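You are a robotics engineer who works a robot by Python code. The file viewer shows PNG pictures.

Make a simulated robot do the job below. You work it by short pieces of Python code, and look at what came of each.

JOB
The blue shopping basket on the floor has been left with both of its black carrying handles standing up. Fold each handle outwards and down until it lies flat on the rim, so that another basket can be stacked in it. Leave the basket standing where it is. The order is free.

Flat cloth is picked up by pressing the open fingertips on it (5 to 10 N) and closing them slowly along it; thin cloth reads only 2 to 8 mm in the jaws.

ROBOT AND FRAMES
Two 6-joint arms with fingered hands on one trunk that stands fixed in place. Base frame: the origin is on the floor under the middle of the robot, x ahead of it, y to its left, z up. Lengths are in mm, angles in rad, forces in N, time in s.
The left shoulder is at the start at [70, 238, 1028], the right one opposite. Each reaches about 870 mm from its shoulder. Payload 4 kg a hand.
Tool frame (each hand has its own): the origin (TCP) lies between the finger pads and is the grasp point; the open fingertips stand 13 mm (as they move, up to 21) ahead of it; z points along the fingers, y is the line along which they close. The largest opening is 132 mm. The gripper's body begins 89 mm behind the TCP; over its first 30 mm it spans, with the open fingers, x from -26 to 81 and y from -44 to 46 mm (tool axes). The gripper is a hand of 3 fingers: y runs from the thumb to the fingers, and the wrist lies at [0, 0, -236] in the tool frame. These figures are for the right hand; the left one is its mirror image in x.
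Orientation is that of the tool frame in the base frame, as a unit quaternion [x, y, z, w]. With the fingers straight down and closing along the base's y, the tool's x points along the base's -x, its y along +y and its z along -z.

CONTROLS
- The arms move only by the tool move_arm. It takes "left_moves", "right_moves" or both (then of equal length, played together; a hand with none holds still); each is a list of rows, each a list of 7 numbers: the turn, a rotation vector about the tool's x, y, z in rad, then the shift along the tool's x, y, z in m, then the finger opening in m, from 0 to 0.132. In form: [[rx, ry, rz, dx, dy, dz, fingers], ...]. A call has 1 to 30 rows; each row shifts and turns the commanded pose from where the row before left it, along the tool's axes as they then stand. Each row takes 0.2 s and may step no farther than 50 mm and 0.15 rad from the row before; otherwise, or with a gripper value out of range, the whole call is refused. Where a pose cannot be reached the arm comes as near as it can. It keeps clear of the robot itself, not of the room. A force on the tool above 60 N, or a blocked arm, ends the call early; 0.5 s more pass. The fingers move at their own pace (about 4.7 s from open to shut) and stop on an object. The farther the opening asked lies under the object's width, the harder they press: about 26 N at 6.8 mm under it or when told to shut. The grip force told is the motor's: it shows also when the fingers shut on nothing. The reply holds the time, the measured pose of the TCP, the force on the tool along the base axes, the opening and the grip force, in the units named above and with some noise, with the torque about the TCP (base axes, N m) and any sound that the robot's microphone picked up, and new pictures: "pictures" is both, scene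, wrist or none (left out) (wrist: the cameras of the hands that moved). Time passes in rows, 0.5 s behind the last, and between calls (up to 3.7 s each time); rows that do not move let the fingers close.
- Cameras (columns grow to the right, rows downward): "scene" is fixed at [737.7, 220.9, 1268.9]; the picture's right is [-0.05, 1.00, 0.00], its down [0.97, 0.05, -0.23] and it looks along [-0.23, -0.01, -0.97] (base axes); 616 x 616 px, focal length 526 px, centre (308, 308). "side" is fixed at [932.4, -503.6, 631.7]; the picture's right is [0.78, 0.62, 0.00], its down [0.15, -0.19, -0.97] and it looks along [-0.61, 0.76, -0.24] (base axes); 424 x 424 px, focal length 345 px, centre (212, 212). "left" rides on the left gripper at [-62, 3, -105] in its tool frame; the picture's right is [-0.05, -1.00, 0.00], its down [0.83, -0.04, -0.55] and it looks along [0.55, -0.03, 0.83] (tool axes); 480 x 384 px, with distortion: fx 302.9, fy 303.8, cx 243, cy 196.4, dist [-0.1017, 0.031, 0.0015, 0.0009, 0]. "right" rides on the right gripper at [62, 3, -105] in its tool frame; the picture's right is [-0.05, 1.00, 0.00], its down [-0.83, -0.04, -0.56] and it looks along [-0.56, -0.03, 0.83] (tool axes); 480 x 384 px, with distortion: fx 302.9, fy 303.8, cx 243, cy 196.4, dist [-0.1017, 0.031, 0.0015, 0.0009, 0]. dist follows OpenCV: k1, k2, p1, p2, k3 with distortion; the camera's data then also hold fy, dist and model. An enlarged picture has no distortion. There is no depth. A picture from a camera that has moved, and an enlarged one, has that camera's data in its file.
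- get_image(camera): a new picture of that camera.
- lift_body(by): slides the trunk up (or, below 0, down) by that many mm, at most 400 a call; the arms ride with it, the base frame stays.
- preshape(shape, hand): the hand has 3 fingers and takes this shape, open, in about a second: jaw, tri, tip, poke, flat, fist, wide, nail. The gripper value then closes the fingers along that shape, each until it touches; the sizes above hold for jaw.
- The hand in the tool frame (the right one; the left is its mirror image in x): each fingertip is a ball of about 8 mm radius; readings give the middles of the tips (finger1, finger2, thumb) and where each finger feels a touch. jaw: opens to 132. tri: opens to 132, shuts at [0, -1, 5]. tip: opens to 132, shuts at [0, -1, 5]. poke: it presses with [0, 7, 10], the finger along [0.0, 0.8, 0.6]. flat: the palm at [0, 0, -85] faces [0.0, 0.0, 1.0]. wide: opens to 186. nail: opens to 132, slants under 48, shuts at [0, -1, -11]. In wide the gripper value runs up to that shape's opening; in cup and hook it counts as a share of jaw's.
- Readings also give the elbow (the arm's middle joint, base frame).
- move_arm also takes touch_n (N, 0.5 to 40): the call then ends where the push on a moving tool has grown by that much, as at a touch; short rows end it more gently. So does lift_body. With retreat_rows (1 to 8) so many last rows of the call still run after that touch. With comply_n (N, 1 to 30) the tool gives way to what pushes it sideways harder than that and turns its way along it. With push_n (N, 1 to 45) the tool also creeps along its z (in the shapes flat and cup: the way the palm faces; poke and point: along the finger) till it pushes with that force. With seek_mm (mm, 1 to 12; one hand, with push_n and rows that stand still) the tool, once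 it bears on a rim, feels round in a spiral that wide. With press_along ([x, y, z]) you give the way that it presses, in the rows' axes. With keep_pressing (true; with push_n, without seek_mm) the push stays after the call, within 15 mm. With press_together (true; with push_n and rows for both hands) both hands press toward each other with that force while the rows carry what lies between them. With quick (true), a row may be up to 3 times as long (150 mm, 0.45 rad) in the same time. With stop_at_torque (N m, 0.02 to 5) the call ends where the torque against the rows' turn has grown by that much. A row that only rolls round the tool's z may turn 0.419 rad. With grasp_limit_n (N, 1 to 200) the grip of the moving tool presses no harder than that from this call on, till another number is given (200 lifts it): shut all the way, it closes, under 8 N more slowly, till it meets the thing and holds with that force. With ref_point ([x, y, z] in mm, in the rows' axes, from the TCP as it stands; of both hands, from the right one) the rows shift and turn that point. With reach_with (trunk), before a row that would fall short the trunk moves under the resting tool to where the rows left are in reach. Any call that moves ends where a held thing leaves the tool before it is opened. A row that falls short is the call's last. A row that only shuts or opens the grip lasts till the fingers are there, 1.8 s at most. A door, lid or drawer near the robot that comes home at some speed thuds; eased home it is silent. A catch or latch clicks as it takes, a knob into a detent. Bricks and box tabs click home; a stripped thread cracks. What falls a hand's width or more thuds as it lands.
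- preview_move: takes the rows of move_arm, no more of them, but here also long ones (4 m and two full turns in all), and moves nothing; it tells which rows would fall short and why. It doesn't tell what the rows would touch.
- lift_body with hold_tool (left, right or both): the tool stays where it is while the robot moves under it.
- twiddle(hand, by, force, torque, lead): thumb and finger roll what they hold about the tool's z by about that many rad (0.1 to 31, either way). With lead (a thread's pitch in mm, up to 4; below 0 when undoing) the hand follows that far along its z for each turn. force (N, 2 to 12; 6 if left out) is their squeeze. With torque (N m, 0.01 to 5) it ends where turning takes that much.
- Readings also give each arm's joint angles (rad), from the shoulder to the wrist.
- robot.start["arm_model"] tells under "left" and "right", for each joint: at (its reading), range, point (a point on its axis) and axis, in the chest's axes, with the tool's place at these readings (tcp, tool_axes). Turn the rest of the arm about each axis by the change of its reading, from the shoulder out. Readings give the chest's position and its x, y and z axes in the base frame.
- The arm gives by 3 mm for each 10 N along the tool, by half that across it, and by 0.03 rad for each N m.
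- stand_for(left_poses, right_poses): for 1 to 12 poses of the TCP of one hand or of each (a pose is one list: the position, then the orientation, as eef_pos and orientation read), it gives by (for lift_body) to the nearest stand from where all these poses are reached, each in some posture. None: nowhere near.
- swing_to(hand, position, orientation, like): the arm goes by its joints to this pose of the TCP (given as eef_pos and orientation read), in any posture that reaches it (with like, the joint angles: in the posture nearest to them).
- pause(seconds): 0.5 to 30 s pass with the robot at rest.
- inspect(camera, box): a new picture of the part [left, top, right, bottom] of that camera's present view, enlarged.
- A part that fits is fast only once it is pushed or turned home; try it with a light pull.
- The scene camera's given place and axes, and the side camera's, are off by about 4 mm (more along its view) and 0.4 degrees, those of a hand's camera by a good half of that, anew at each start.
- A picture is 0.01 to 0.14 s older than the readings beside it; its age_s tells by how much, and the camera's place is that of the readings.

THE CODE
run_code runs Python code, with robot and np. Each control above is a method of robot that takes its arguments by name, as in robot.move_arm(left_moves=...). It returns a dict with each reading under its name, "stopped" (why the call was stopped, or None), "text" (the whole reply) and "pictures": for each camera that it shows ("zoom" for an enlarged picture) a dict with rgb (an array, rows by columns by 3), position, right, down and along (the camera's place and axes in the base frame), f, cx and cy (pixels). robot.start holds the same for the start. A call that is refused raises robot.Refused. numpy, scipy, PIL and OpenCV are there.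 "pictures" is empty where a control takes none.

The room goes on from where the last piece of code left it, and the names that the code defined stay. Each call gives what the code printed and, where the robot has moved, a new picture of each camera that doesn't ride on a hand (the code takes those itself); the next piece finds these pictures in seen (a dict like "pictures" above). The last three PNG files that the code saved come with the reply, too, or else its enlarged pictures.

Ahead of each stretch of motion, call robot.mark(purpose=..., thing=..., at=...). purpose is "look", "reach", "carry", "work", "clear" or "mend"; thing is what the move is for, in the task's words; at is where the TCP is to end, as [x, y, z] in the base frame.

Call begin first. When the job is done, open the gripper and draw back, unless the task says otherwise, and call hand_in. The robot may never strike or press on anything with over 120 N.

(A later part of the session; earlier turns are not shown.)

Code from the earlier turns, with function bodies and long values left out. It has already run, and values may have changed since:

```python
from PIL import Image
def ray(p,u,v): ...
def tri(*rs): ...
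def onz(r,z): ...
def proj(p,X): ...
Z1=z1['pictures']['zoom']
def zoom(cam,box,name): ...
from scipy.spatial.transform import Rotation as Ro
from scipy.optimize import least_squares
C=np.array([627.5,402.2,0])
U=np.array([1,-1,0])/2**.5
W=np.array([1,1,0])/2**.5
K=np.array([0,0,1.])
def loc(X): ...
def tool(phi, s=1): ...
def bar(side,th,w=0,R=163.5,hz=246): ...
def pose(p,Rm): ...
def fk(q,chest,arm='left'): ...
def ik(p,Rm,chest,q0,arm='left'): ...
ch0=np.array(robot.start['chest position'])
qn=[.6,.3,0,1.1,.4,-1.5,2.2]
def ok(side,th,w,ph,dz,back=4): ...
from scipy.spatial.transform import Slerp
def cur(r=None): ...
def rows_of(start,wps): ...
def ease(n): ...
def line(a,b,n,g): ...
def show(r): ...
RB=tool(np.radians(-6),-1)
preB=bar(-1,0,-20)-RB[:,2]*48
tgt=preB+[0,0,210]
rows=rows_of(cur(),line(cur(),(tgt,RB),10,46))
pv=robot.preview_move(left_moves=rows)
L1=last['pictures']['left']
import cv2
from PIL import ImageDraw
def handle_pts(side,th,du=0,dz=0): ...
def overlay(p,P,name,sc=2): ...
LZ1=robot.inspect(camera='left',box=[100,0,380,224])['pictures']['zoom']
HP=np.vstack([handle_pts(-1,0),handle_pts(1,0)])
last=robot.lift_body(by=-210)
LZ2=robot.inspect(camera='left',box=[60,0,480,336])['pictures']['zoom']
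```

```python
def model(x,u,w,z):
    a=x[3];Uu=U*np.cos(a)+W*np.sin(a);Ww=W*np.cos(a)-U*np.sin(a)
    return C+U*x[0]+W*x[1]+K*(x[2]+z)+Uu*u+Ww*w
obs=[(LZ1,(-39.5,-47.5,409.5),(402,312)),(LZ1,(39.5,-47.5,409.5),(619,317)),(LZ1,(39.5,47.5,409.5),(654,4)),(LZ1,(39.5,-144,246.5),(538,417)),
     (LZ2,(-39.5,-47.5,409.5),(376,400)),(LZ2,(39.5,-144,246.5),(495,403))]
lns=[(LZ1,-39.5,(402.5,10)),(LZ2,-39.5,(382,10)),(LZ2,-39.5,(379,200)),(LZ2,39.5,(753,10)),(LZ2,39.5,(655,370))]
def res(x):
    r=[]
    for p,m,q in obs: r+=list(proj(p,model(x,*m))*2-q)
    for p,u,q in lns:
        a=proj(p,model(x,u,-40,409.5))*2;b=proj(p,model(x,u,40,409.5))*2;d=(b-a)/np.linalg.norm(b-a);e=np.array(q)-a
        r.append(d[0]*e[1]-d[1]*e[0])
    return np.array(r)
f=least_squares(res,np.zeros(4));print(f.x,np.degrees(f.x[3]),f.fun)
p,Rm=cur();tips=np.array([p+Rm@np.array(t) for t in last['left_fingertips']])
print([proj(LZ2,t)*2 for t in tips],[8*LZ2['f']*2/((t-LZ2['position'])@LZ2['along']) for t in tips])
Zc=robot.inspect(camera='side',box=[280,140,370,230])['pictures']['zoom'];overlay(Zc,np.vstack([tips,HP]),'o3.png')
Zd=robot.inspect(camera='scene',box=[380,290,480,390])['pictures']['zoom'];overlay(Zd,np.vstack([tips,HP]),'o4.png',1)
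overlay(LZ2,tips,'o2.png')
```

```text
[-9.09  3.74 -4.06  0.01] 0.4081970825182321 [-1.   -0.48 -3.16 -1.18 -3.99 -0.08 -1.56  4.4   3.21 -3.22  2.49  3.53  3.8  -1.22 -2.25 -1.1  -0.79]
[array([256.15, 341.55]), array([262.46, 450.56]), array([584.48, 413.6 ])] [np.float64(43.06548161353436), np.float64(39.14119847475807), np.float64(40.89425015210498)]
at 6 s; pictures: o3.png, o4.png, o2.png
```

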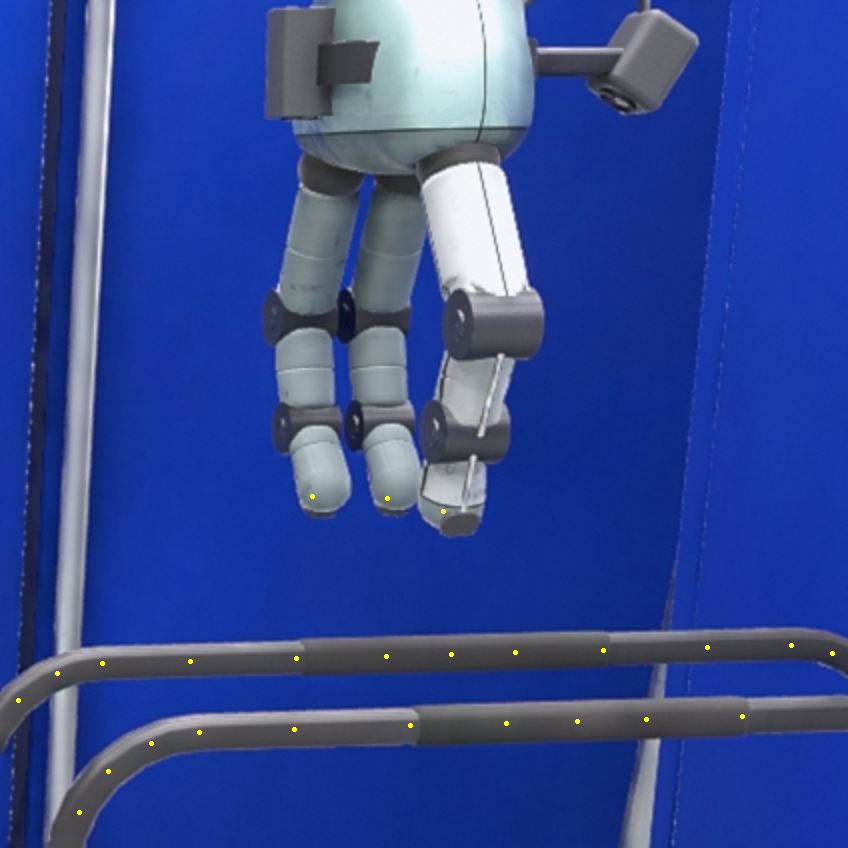

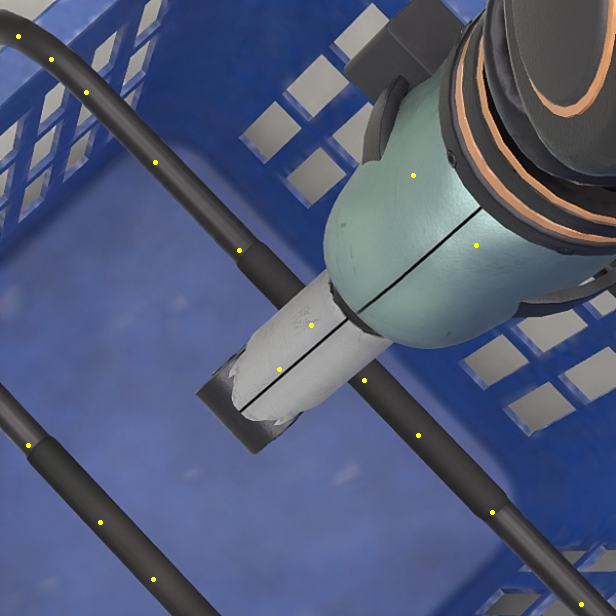

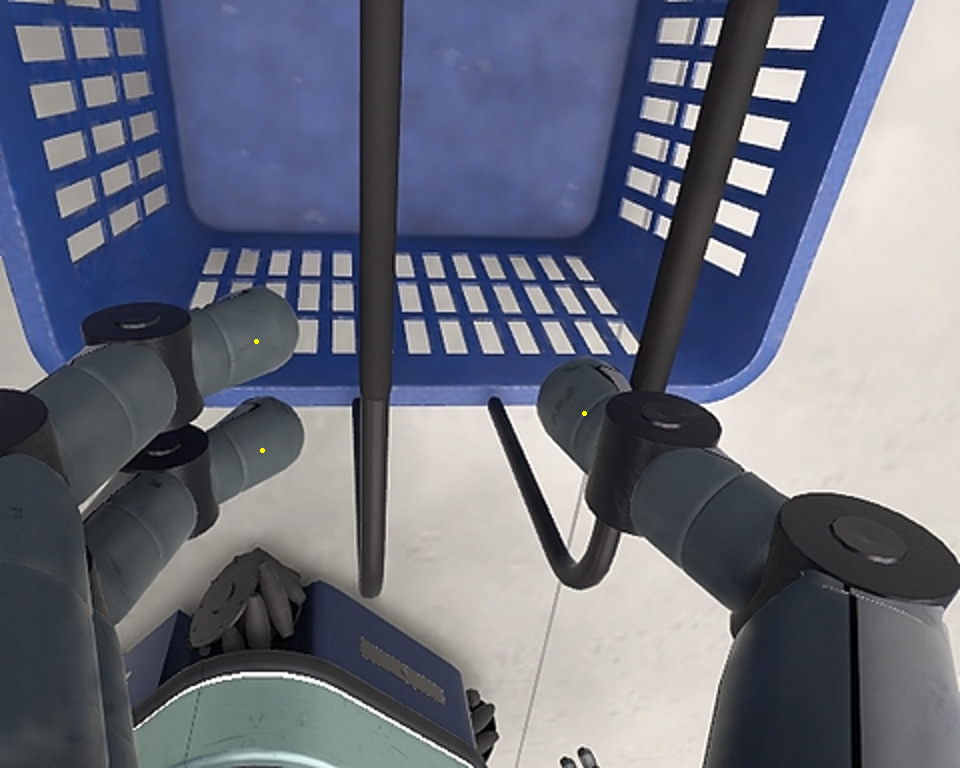

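```python
C0,U0,W0=C.copy(),U.copy(),W.copy()
a=np.radians(.4);C=C0+U0*-9.1+W0*2;U=U0*np.cos(a)+W0*np.sin(a);W=W0*np.cos(a)-U0*np.sin(a)
def bar(side,th,w=0,R=163.0,hz=242.7):
    return C+U*side*(39.5+R*np.sin(th))+W*w+K*(hz+R*np.cos(th))
GP=np.array([0,-.7,3.5])
def gpose(side,th,w,ph):
    Rm=tool(np.radians(ph),-1);return bar(side,np.radians(th),w)-Rm@GP,Rm
g=gpose(-1,0,-20,-3)
wps=line(cur(),g,5,30)+[(g[0],g[1],0)]*2
robot.mark(purpose='reach',thing='nearer black carrying handle',at=[float(v) for v in g[0]])
last=robot.move_arm(left_moves=rows_of(cur(),wps),grasp_limit_n=6,pictures='wrist');print(g[0]);print(last['text'])
HP=np.vstack([handle_pts(-1,0),handle_pts(1,0)])
LZ3=robot.inspect(camera='left',box=[60,0,480,336])['pictures']['zoom'];overlay(LZ3,HP,'o2.png')
Zc=robot.inspect(camera='side',box=[280,160,370,250])['pictures']['zoom'];overlay(Zc,[],'o3.png')
```

```text
[579.68 424.16 409.16]
clock: 9.3
left_eef_pos: [578.4, 423.1, 408.1]
left_orientation: [-0.385, 0.922, -0.026, 0.009]
left_contact_force: [0.0, 0.4, -3.7]
left_mean force: [0.07, 0.15, -0.41]
left_wrist_torque: [-0.01, -0.01, -0.02]
left_width: 4.9
left_grasp_force: 5.9
left_shape: jaw
left_fingertips: [[-12.7, 12.1, 4.9], [13.1, 13.0, 5.0], [-0.1, -10.0, 4.2]]
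left_touch: [[-11.5, 6.2, 6.2], [12.3, 6.3, 4.6], [0.0, -2.0, 4.4]]
left_joint angles: [0.607, 0.428, 0.0, 1.185, 0.407, -1.787, 2.21]
left_elbow: [261.7, 371.1, 593.1]
right_eef_pos: [328.5, -236.8, 191.3]
right_orientation: [-0.001, 1.0, -0.001, -0.001]
right_contact_force: [-0.4, -0.9, 0.1]
right_mean force: [-0.04, 0.07, 0.12]
right_wrist_torque: [-0.01, 0.02, 0.0]
right_width: 131.9
right_grasp_force: 0.1
right_shape: jaw
right_fingertips: [[11.7, 73.5, 5.3], [-11.7, 74.5, 4.4], [0.2, -74.9, 3.9]]
right_joint angles: [-0.253, -0.002, 0.0, 1.693, -0.002, -1.44, -1.571]
right_elbow: [20.4, -235.7, 497.8]
left joints allow a turn about the tool's z of: [5.061, -0.698]
trunk travel left (down, up): [-264.0, 676.0]
chest position: [2.3, 1.4, 817.8]
chest axes: [[1.0, 0.0, -0.0026], [0.0, 1.0, -0.0011], [0.0026, 0.0011, 1.0]]
at 9 s; pictures: scene, side, o2.png, o3.png
```

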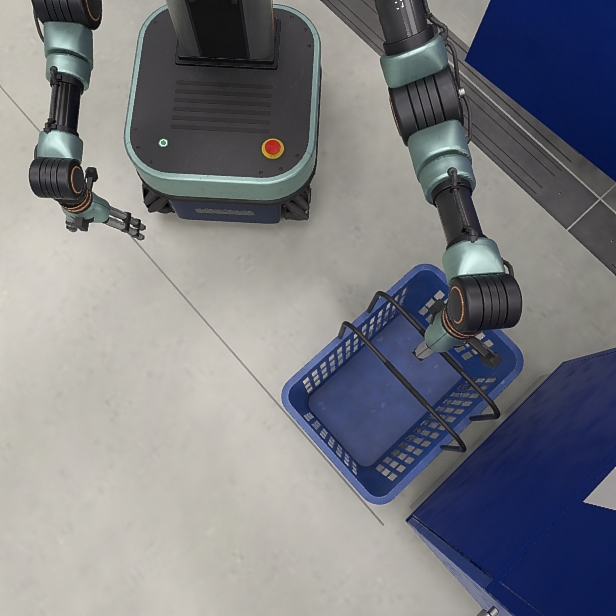

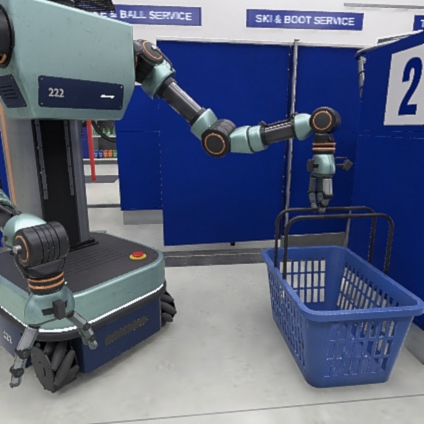

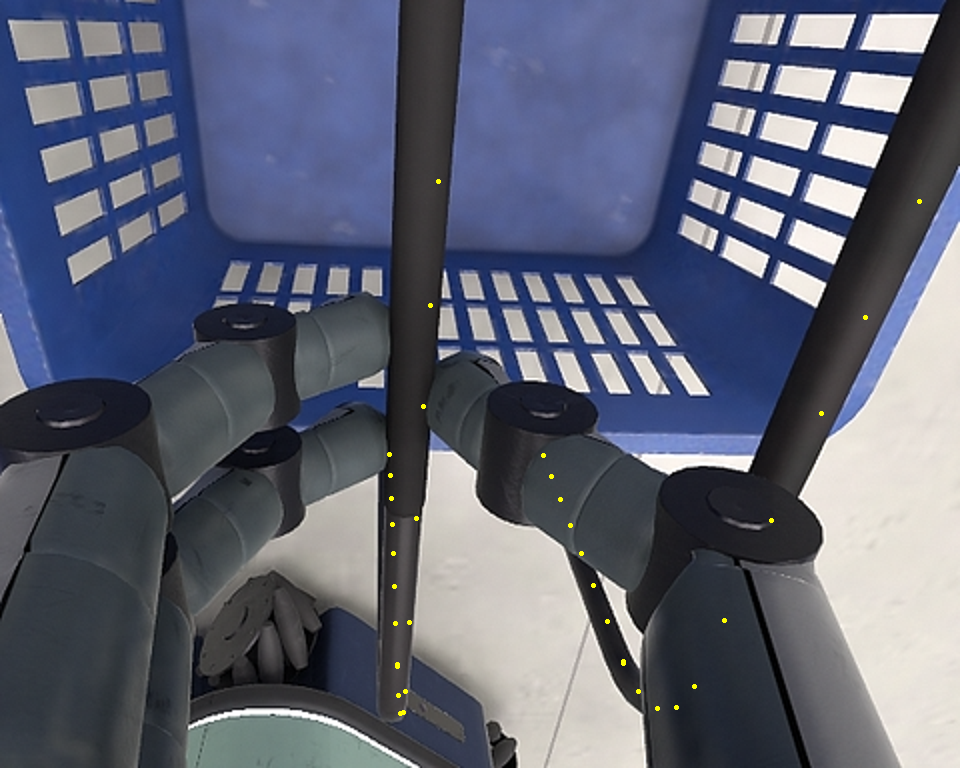

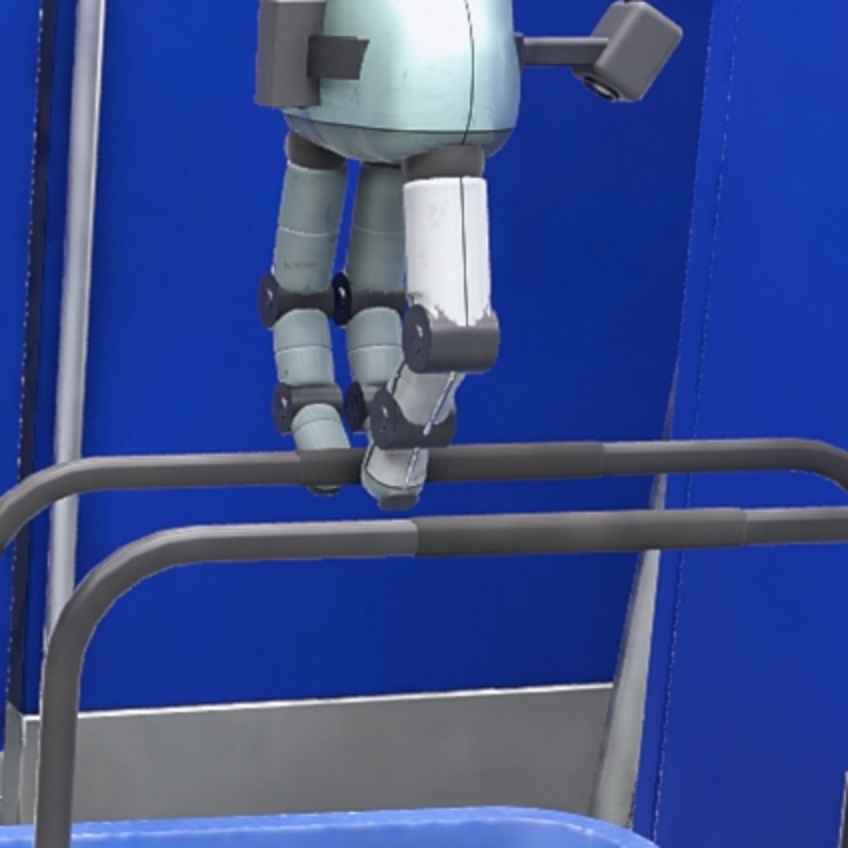

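```python
GP=np.array([0,2,4.2])
def bar(side,th,w=0,R=162.8,hz=241.5):
    return C+U*side*(39.5+R*np.sin(th))+W*w+K*(hz+R*np.cos(th))
cmd=((g[0]+cur()[0])/2,g[1])
b=loc(cmd[0]+cmd[1]@GP);print(b);wB=b[1]
wps=[(*gpose(-1,t,wB,-3),0) for t in np.linspace(1,12,8)[1:]]
robot.mark(purpose='work',thing='nearer black carrying handle',at=[float(v) for v in gpose(-1,90,wB,-3)[0]])
last=robot.move_arm(left_moves=rows_of(cmd,wps),touch_n=5);print(wps[-1][0]);print(last['text']);cmd=wps[-1][:2]
HP=np.vstack([handle_pts(-1,np.radians(12)),handle_pts(1,0)])
LZ3=robot.inspect(camera='left',box=[60,0,480,336])['pictures']['zoom'];overlay(LZ3,HP,'o2.png')
Ze=zoom('scene',[270,250,540,520],'ze')
```

```text
[-42.24 -20.83 404.33]
[556.89 445.47 405.04]
clock: 11.8
left_eef_pos: [555.1, 445.3, 405.3]
left_orientation: [-0.385, 0.922, -0.027, 0.009]
left_contact_force: [1.0, -1.7, 0.1]
left_wrist_torque: [0.02, -0.02, 0.0]
left_width: 4.8
left_grasp_force: 6.6
left_shape: jaw
left_fingertips: [[-12.7, 12.1, 4.9], [13.1, 13.0, 5.0], [-0.1, -10.0, 4.2]]
left_touch: [[-11.4, 6.8, 4.2], [11.9, 6.9, 4.2], [0.3, -2.1, 5.9]]
left_joint angles: [0.534, 0.504, 0.0, 1.251, 0.492, -1.787, 2.215]
left_elbow: [240.0, 391.6, 593.3]
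right_eef_pos: [328.5, -236.7, 191.4]
right_orientation: [-0.001, 1.0, -0.001, -0.001]
right_contact_force: [0.6, 0.4, -0.9]
right_wrist_torque: [0.01, -0.02, 0.01]
right_width: 131.9
right_grasp_force: 0.0
right_shape: jaw
right_fingertips: [[11.7, 73.5, 5.3], [-11.7, 74.5, 4.4], [0.2, -74.9, 3.9]]
right_joint angles: [-0.253, -0.002, 0.0, 1.693, -0.002, -1.44, -1.571]
right_elbow: [20.4, -235.7, 497.8]
left joints allow a turn about the tool's z of: [5.236, -0.698]
trunk travel left (down, up): [-264.0, 676.0]
chest position: [2.2, 1.5, 817.9]
chest axes: [[1.0, 0.0, -0.0024], [0.0, 1.0, -0.0011], [0.0024, 0.0011, 1.0]]
at 12 s; pictures: scene, side, o2.png, ze.png
```

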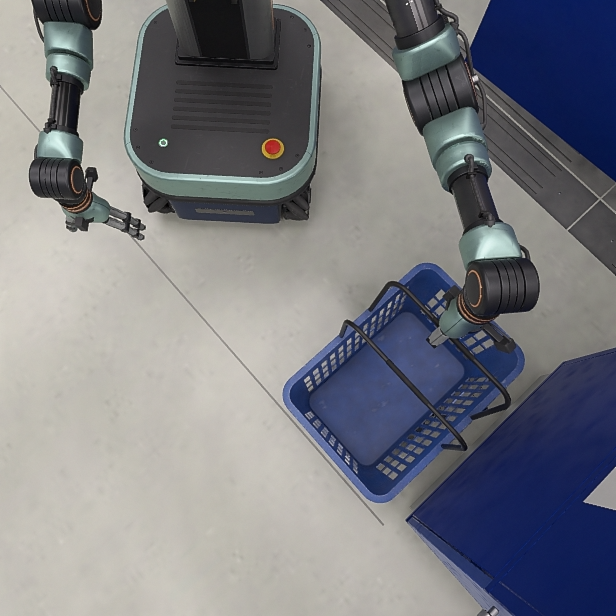

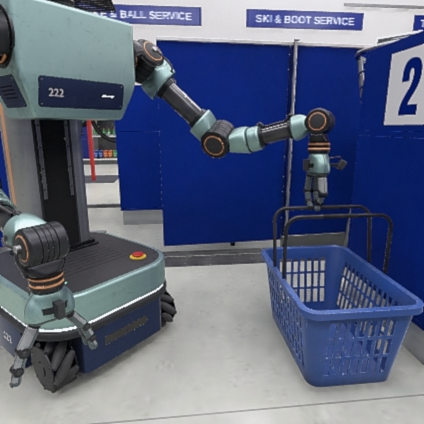

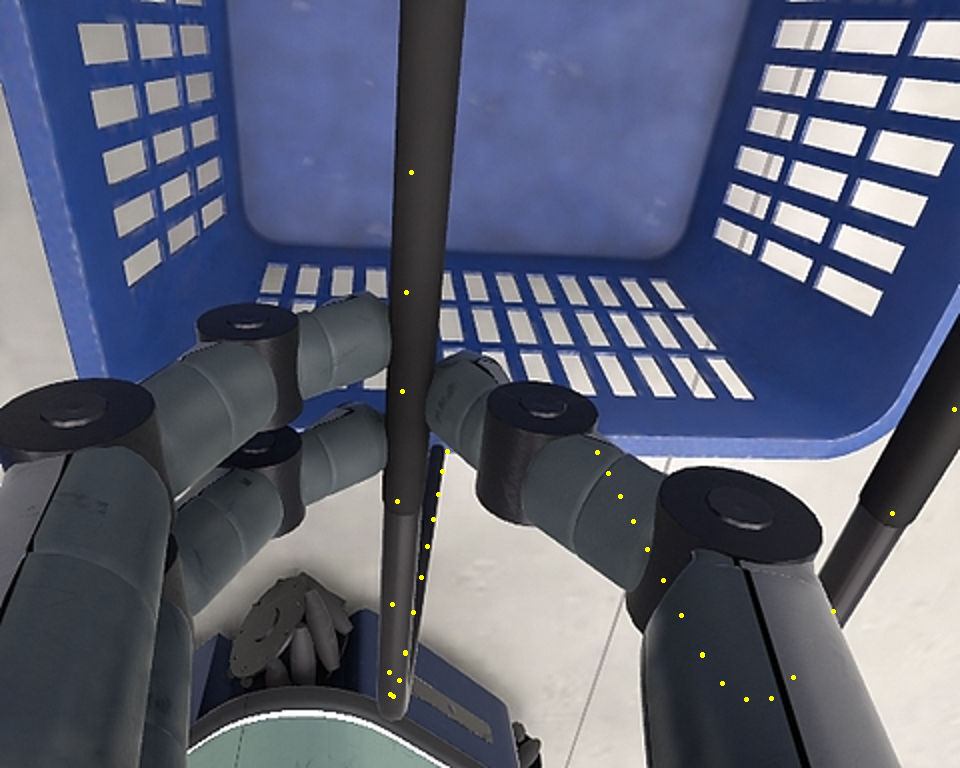

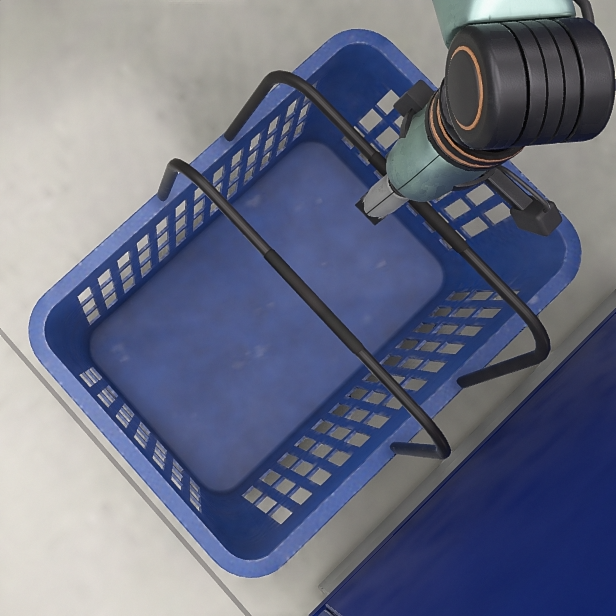

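```python
def shift(Zn,boxes=((20,290,90,380),(200,530,290,590),(310,25,400,80),(530,210,590,300))):
    out=[]
    a=cv2.cvtColor(Z1['rgb'],cv2.COLOR_RGB2GRAY);b=cv2.cvtColor(Zn['rgb'],cv2.COLOR_RGB2GRAY)
    for l,t,r,bt in boxes:
        m=19;res=cv2.matchTemplate(b[t-m:bt+m,l-m:r+m],a[t:bt,l:r],cv2.TM_CCOEFF_NORMED)
        j,i=np.unravel_index(res.argmax(),res.shape);sc=res[j,i];di=dj=0
        if 0<i<2*m and 0<j<2*m:
            di=.5*(res[j,i-1]-res[j,i+1])/(res[j,i-1]-2*sc+res[j,i+1]);dj=.5*(res[j-1,i]-res[j+1,i])/(res[j-1,i]-2*sc+res[j+1,i])
        c=((l+r)/2,(t+bt)/2);d=onz(ray(Z1,c[0]+i+di-m,c[1]+j+dj-m),240)-onz(ray(Z1,*c),240)
        out.append([d@U,d@W,sc])
    return np.array(out)
s=shift(Ze);print(s)
C1=C.copy();C=C1+U*np.median(s[:,0])+W*np.median(s[:,1])
b=loc(cmd[0]+cmd[1]@GP);wB=b[1];th0=np.degrees(np.arctan2(-b[0]-39.5,b[2]-241.5));print(b,th0,np.hypot(-b[0]-39.5,b[2]-241.5))
wps=[(*gpose(-1,th0+(42-th0)*t,wB,-3),0) for t in ease(9)]
wps=[(p-K*1.0,r,g_) for p,r,g_ in wps]
last=robot.move_arm(left_moves=rows_of(cmd,wps));print(wps[-1][0]);show(last);print(last.get('left_touch'));cmd=wps[-1][:2]
HP=np.vstack([handle_pts(-1,np.radians(42)),handle_pts(1,0)])
LZ3=robot.inspect(camera='left',box=[60,0,480,336])['pictures']['zoom'];overlay(LZ3,HP,'o2.png')
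Ze=zoom('scene',[270,250,540,520],'ze');print(shift(Ze))
```

```text
[[-3.29 -0.84  0.97]
 [-3.2  -1.05  0.97]
 [-3.53 -0.58  0.99]
 [-3.27 -0.57  0.96]]
[-70.07 -20.12 400.74] 10.865719123263588 162.14949823562668
[501.09 500.5  365.78]
stopped None
clock 14.0
left_eef_pos [499.1, 498.6, 368.7]
left_orientation [-0.385, 0.922, -0.027, 0.01]
left_contact_force [-0.6, 1.4, 2.1]
left_wrist_torque [-0.05, -0.04, -0.02]
left_width 6.6
left_grasp_force 5.5
left_fingertips [[-12.3, 12.9, 5.1], [12.1, 13.0, 5.4], [-0.1, -10.0, 4.2]]
left_joint angles [0.335, 0.675, 0.0, 1.302, 0.684, -1.66, 2.199]
right_eef_pos [328.5, -236.7, 191.4]
chest position [1.4, 1.3, 817.9]
[[-11.6, 8.1, 2.8], [11.5, 7.7, 2.9], [-0.1, -1.2, 3.8]]
[[ -5.68  -1.53   0.97]
 [ -6.14  -1.65   0.97]
 [ -4.59 -10.73   0.76]
 [ -6.46 -16.39   0.69]]
at 14 s; pictures: scene, side, o2.png, ze.png
```

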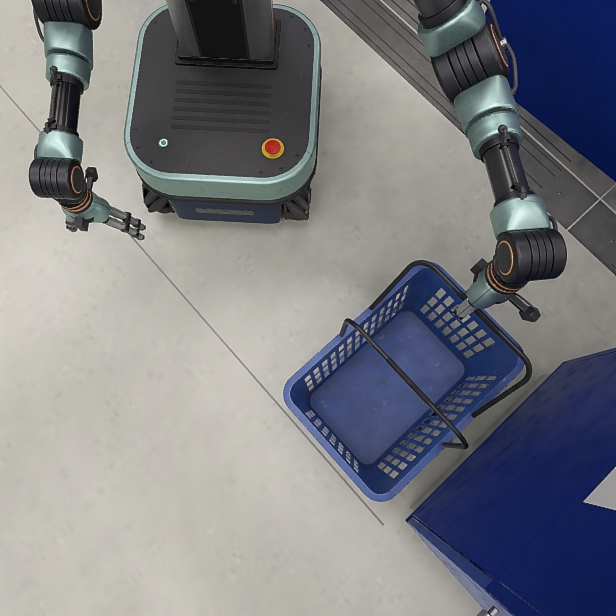

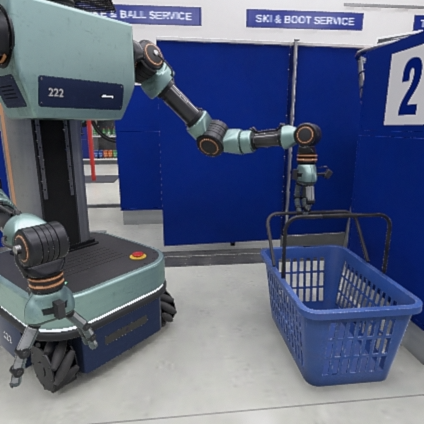

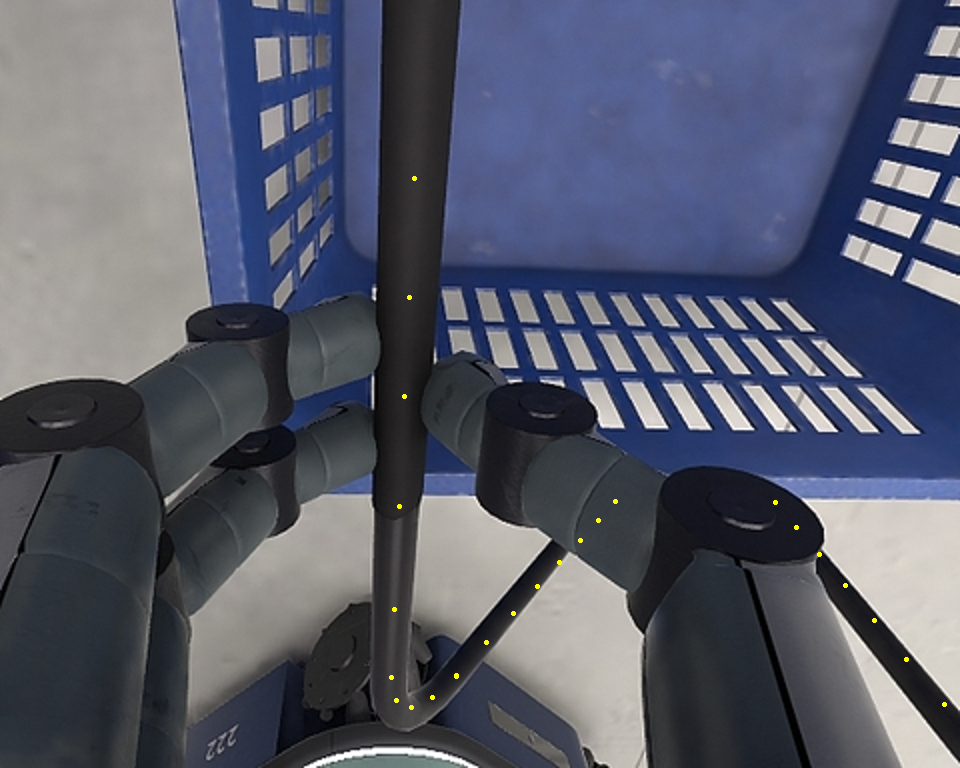

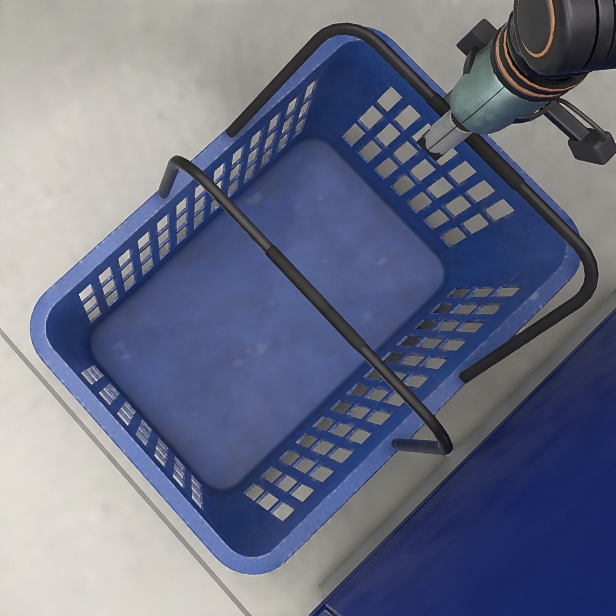

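```python
C=C1+U*-5.9+W*-1.6
cmd=(cur()[0]-K*.6,cmd[1])
GP=np.array([0,2.5,1.5])
b=loc(cmd[0]+cmd[1]@GP);wB=b[1];th0=np.degrees(np.arctan2(-b[0]-39.5,b[2]-241.5));r0=np.hypot(-b[0]-39.5,b[2]-241.5);print(b,th0,r0)
def gpose(side,th,w,ph,R=162.8):
    Rm=tool(np.radians(ph),-1);return bar(side,np.radians(th),w,R)-Rm@GP,Rm
wps=[(*gpose(-1,th0+(84-th0)*t,wB,-3-7*t,r0+(162.5-r0)*min(1,2*t)),0) for t in ease(12)]
rows=rows_of(cmd,wps);pv=robot.preview_move(left_moves=rows);print(pv['text']);assert 'every row' in pv['text']
last=robot.move_arm(left_moves=rows);print(wps[-1][0]);show(last);print(last.get('left_touch'));cmd=wps[-1][:2]
HP=np.vstack([handle_pts(-1,np.radians(84)),handle_pts(1,0)])
LZ3=robot.inspect(camera='left',box=[60,0,480,336])['pictures']['zoom'];overlay(LZ3,HP,'o2.png')
if last['stopped'] is None and last['left_width']>2.5:
    c=cur();wps=[(c[0]-K*2.5*i,c[1],0) for i in range(1,9)]
    last=robot.move_arm(left_moves=rows_of(c,wps),touch_n=3);print(last['text'])
    LZ3=robot.inspect(camera='left',box=[60,0,480,336])['pictures']['zoom'];overlay(LZ3,[],'o2.png')
Ze=zoom('scene',[270,250,540,520],'ze');print(shift(Ze))
Zc=robot.inspect(camera='side',box=[255,195,365,305])['pictures']['zoom'];overlay(Zc,[],'o3.png')
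```

```text
[-146.54  -21.98  366.47] 40.58166965361397 164.54851142108862
every row is in reach
left fingertips at the last pose, as now bent (base frame): [[461.0, 555.0, 251.0], [444.0, 538.0, 251.0], [468.0, 531.0, 256.0]]
[460.09 537.07 260.4 ]
stopped stopped in row 12 (left hand): the held thing left the tool; the commanded pose is now the measured one
clock 17.1
left_eef_pos [460.1, 537.2, 260.3]
left_orientation [-0.384, 0.919, -0.08, 0.032]
left_contact_force [-0.5, -0.1, 0.5]
left_wrist_torque [-0.02, -0.01, 0.01]
left_width 0.3
left_grasp_force 6.2
left_fingertips [[-11.9, 6.5, 4.0], [11.7, 7.4, 4.0], [0.3, -2.3, 3.2]]
left_joint angles [0.22, 0.693, 0.0, 1.012, 0.855, -1.286, 1.969]
right_eef_pos [328.5, -236.8, 191.5]
chest position [1.5, 1.5, 817.9]
None
[[ -6.05  -1.68   0.97]
 [ -6.72  -1.66   0.96]
 [-19.15  -3.83   0.85]
 [-19.4    3.31   0.82]]
at 17 s; pictures: scene, side, o2.png, ze.png, o3.png
```

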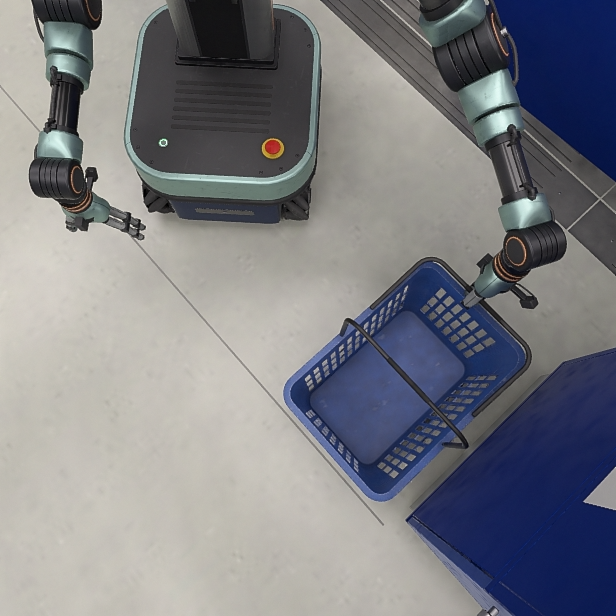

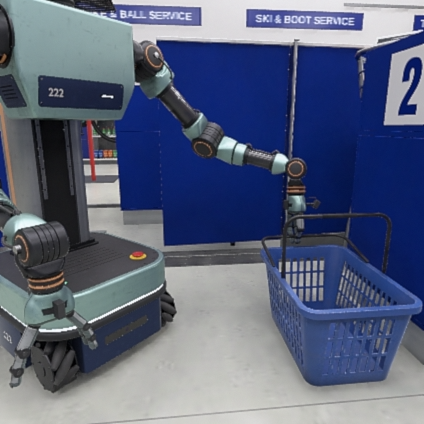

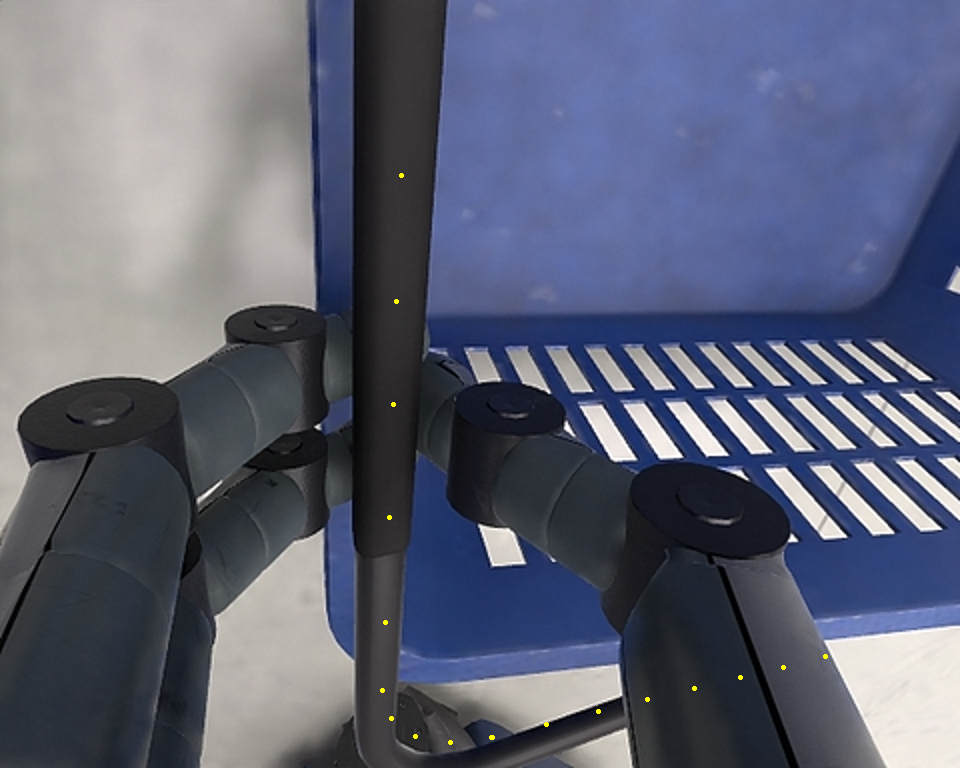

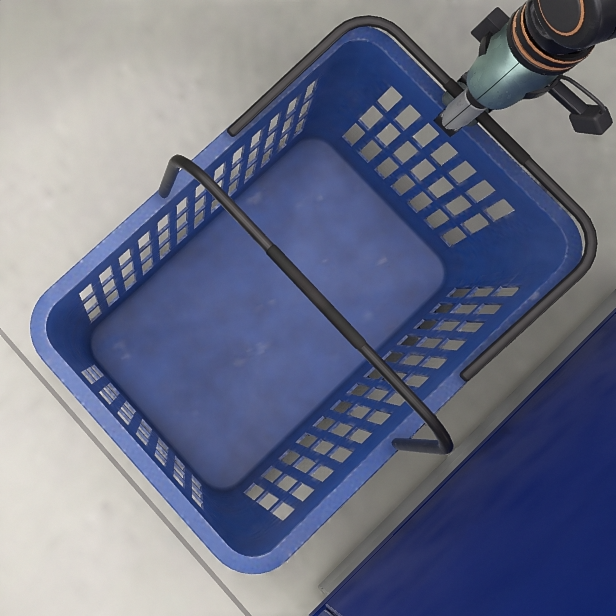

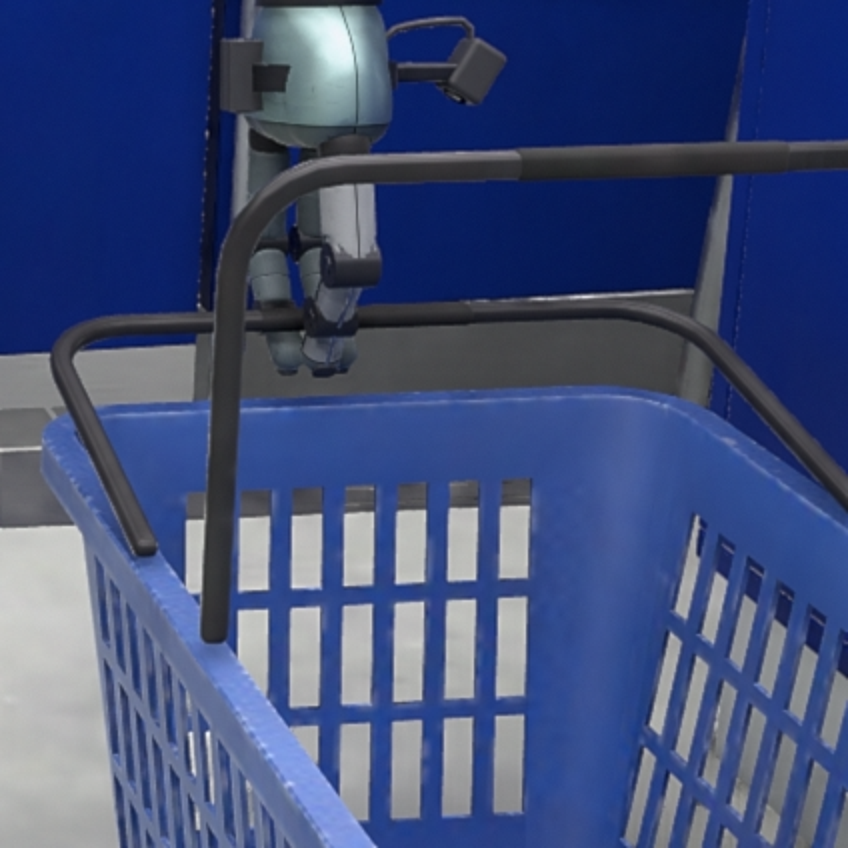

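```python
C=C1+U*-6.4+W*-1.7
print(loc(tri(ray(LZ3,380/2,549/2),ray(LZ3,380/2,549/2))[0]) if False else '')
o,d=ray(LZ3,380/2,549/2);t=(-47.5-(o-C)@W)/(d@W);print('bar',loc(o+d*t))
c=cur();R0=tool(0,-1)
top=C+U*-200.5+W*wB+K*298
wps=[(c[0],c[1],24)]+line(c,(top,R0),4,24)
robot.mark(purpose='mend',thing='nearer black carrying handle',at=[float(v) for v in top])
last=robot.move_arm(left_moves=rows_of(c,wps));print(last['text'])
HP=np.vstack([handle_pts(-1,np.radians(79)),handle_pts(1,0)])
LZ3=robot.inspect(camera='left',box=[60,0,480,336])['pictures']['zoom'];overlay(LZ3,HP,'o2.png')
Zc=robot.inspect(camera='side',box=[255,195,365,305])['pictures']['zoom'];overlay(Zc,[],'o3.png')
```

```text
bar [-204.71  -47.5   267.95]
clock: 19.8
left_eef_pos: [459.3, 536.1, 295.6]
left_orientation: [-0.385, 0.923, 0.0, 0.0]
left_contact_force: [0.7, -0.5, 0.8]
left_wrist_torque: [0.02, -0.02, -0.01]
left_width: 23.9
left_grasp_force: 0.0
left_shape: jaw
left_fingertips: [[-11.2, 20.0, 4.6], [12.6, 19.9, 5.7], [0.1, -21.3, 3.7]]
left_joint angles: [0.251, 0.677, 0.0, 1.147, 0.656, -1.485, 2.1]
left_elbow: [162.1, 438.8, 584.0]
right_eef_pos: [328.4, -236.7, 191.5]
right_orientation: [-0.001, 1.0, -0.001, -0.001]
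right_contact_force: [-0.6, -0.8, -0.2]
right_wrist_torque: [0.02, -0.03, 0.0]
right_width: 131.9
right_grasp_force: 0.1
right_shape: jaw
right_fingertips: [[11.7, 73.5, 5.3], [-11.7, 74.5, 4.4], [0.2, -74.9, 3.9]]
right_joint angles: [-0.251, -0.002, 0.0, 1.691, -0.002, -1.44, -1.571]
right_elbow: [20.4, -235.7, 497.8]
left joints allow a turn about the tool's z of: [5.061, -0.873]
trunk travel left (down, up): [-264.0, 676.0]
chest position: [1.5, 1.4, 817.9]
chest axes: [[1.0, 0.0, -0.0016], [0.0, 1.0, -0.001], [0.0016, 0.001, 1.0]]
at 20 s; pictures: scene, side, o2.png, o3.png
```

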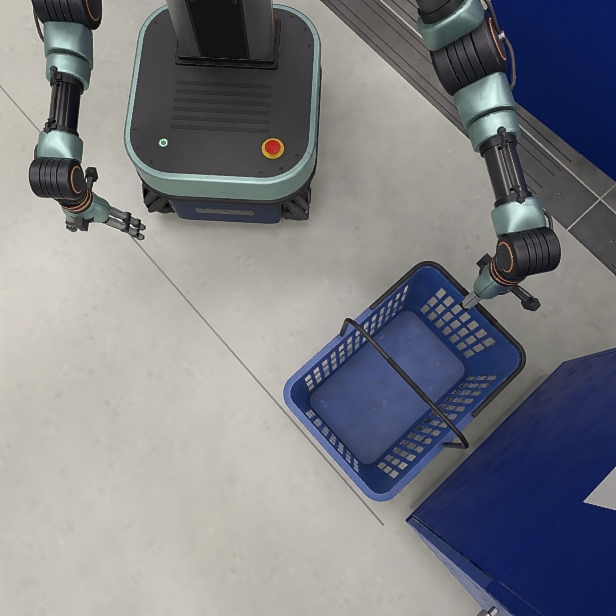

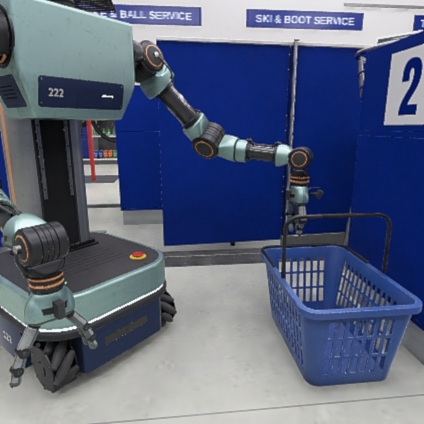

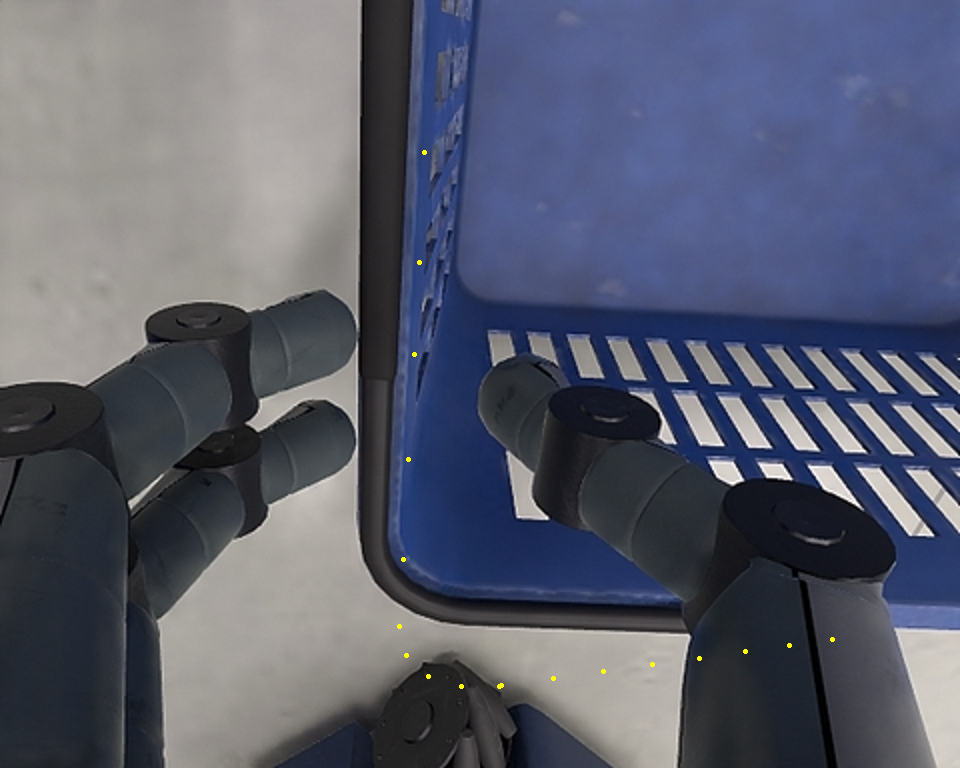

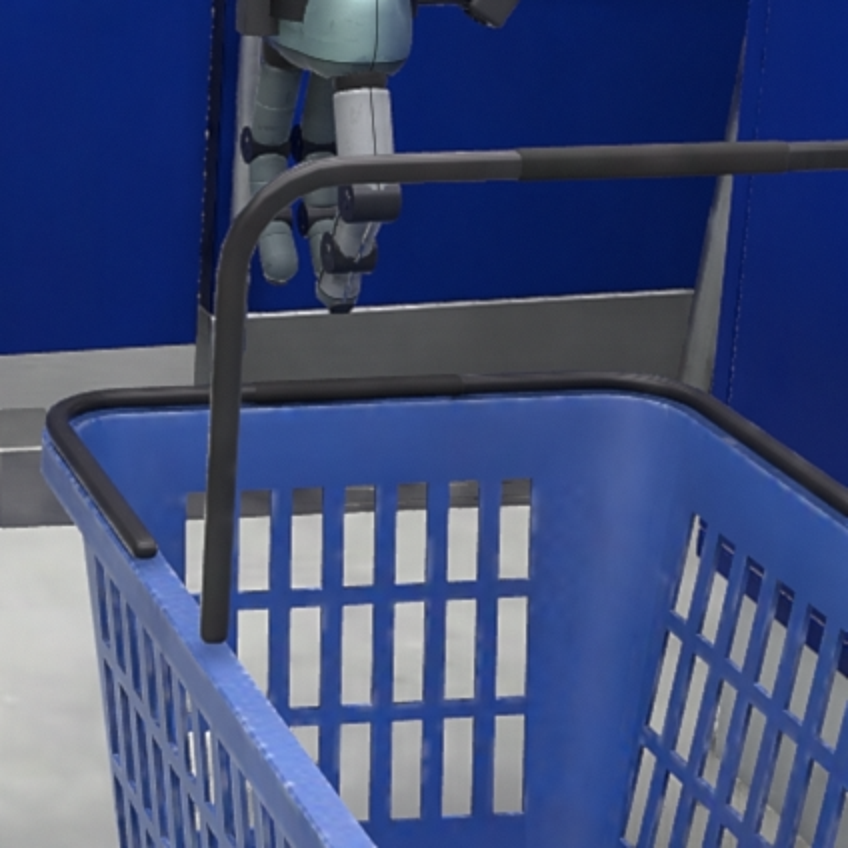

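```python
for i in range(4):
    p=robot.inspect(camera='left',box=[60,0,480,336])['pictures']['zoom']
    print(loc(onz(ray(p,376/2,379/2),241.5)),loc(onz(ray(p,387/2,10/2),241.5)),loc(onz(ray(p,600/2,614/2),241.5)))
GP=np.array([0,2.5,-11])
def okA(th,w,ph,dz,back=0):
    p,Rm=gpose(1,th,w,ph);q,e=ik(p-Rm[:,2]*back,Rm,ch0+[0,0,dz],qn)
    return e<.5 and q[5]>-1.94 and q[3]>.42 and q[1]<1.5
for dz in (-340,-360,-370):
  for w in (-60,-78):
    print('A',dz,w,[(th,b,next((ph for ph in range(0,-60,-2) if okA(th,w,ph,dz,b)),None)) for th,b in ((0,45),(0,0),(30,0),(60,0),(83,0))])
c=cur();print(ik(c[0],c[1],ch0+[0,0,-360],last['left_joint angles']))
```

```text
[-209.43  -42.49  241.5 ] [-208.53   41.28  241.5 ] [-128.13 -132.23  241.5 ]
[-209.43  -42.49  241.5 ] [-208.53   41.28  241.5 ] [-128.13 -132.23  241.5 ]
[-209.43  -42.49  241.5 ] [-208.53   41.28  241.5 ] [-128.13 -132.23  241.5 ]
[-209.43  -42.49  241.5 ] [-208.53   41.28  241.5 ] [-128.13 -132.23  241.5 ]
A -340 -60 [(0, 45, -22), (0, 0, -18), (30, 0, 0), (60, 0, -6), (83, 0, -20)]
A -340 -78 [(0, 45, -24), (0, 0, -18), (30, 0, -2), (60, 0, -2), (83, 0, -14)]
A -360 -60 [(0, 45, -24), (0, 0, -20), (30, 0, 0), (60, 0, -4), (83, 0, -16)]
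A -360 -78 [(0, 45, -26), (0, 0, -22), (30, 0, -12), (60, 0, 0), (83, 0, -12)]
A -370 -60 [(0, 45, -26), (0, 0, -22), (30, 0, -8), (60, 0, -4), (83, 0, -16)]
A -370 -78 [(0, 45, -26), (0, 0, -22), (30, 0, -14), (60, 0, 0), (83, 0, -10)]
(array([ 0.25,  0.92,  0.  ,  1.49,  0.9 , -1.77,  2.3 ]), np.float64(3.2287518954202745e-13))
at 20 s; pictures: 064_zoom.png, 065_zoom.png, 066_zoom.png
```

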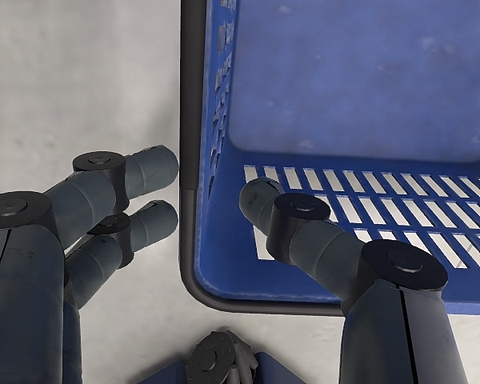

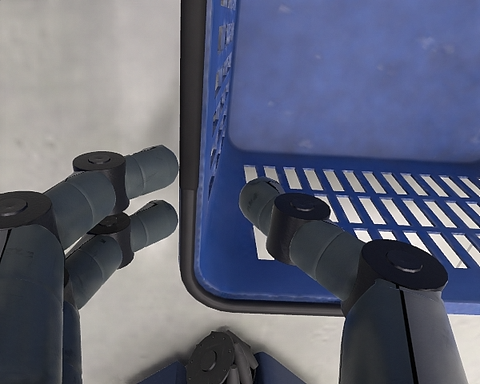

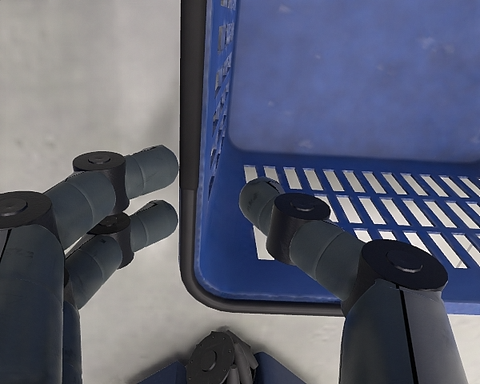

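```python
C1=C1+U*-3.5;C=C1+U*-6.4+W*-1.7
HZ=239.5;RR=165.
def bar(side,th,w=0,R=None,hz=None):
    R=RR if R is None else R
    return C+U*side*(39.5+R*np.sin(th))+W*w+K*(HZ+R*np.cos(th))
def gpose(side,th,w,ph):
    Rm=tool(np.radians(ph),-1);return bar(side,np.radians(th),w)-Rm@GP,Rm
wA=-65
gA=gpose(1,0,wA,-26);preA=gA[0]-gA[1][:,2]*45
robot.mark(purpose='reach',thing='farther black carrying handle',at=[float(v) for v in gA[0]])
last=robot.lift_body(by=-140,hold_tool='both');show(last)
assert last['stopped'] is None
c=cur();mid=preA-U*70+K*5;sl=Slerp([0,1],Ro.from_matrix([c[1],gA[1]]))
wps=[((1-t)**2*c[0]+2*t*(1-t)*mid+t*t*preA,sl(min(1,t)).as_matrix(),32) for t in ease(11)]
rows=rows_of(c,wps);pv=robot.preview_move(left_moves=rows);print(pv['text']);assert 'every row' in pv['text']
last=robot.move_arm(left_moves=rows);print(preA);show(last)
HP=np.vstack([handle_pts(1,0,dz=1.5)])
LZ3=robot.inspect(camera='left',box=[60,0,480,336])['pictures']['zoom'];overlay(LZ3,HP,'o2.png')
Zc=robot.inspect(camera='side',box=[255,160,365,270])['pictures']['zoom'];overlay(Zc,[],'o3.png')
```

```text
stopped None
clock 22.5
left_eef_pos [459.3, 536.7, 297.0]
left_orientation [-0.385, 0.923, 0.001, 0.0]
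left_contact_force [0.2, 0.4, 0.3]
left_wrist_torque [0.03, 0.01, -0.04]
left_width 23.9
left_grasp_force 0.1
left_fingertips [[-11.2, 20.0, 4.6], [12.6, 19.9, 5.7], [0.1, -21.3, 3.7]]
left_joint angles [0.246, 0.908, 0.0, 1.478, 0.89, -1.756, 2.288]
right_eef_pos [328.2, -237.7, 193.4]
chest position [1.1, 0.4, 679.7]
every row is in reach
left fingertips at the last pose, as now bent (base frame): [[584.0, 371.0, 422.0], [568.0, 354.0, 422.0], [602.0, 337.0, 441.0]]
[587.71 350.66 436.15]
stopped None
clock 25.1
left_eef_pos [585.7, 350.7, 435.3]
left_orientation [-0.377, 0.898, -0.209, 0.087]
left_contact_force [-0.4, -0.2, -1.9]
left_wrist_torque [-0.01, 0.0, 0.03]
left_width 31.9
left_grasp_force 0.2
left_fingertips [[-12.0, 24.7, 5.1], [11.7, 24.2, 5.1], [0.1, -24.9, 3.9]]
left_joint angles [0.604, 0.595, 0.0, 1.628, 0.934, -1.859, 2.55]
right_eef_pos [328.3, -237.3, 192.5]
chest position [1.4, 0.2, 679.7]
at 25 s; pictures: scene, side, o2.png, o3.png
```

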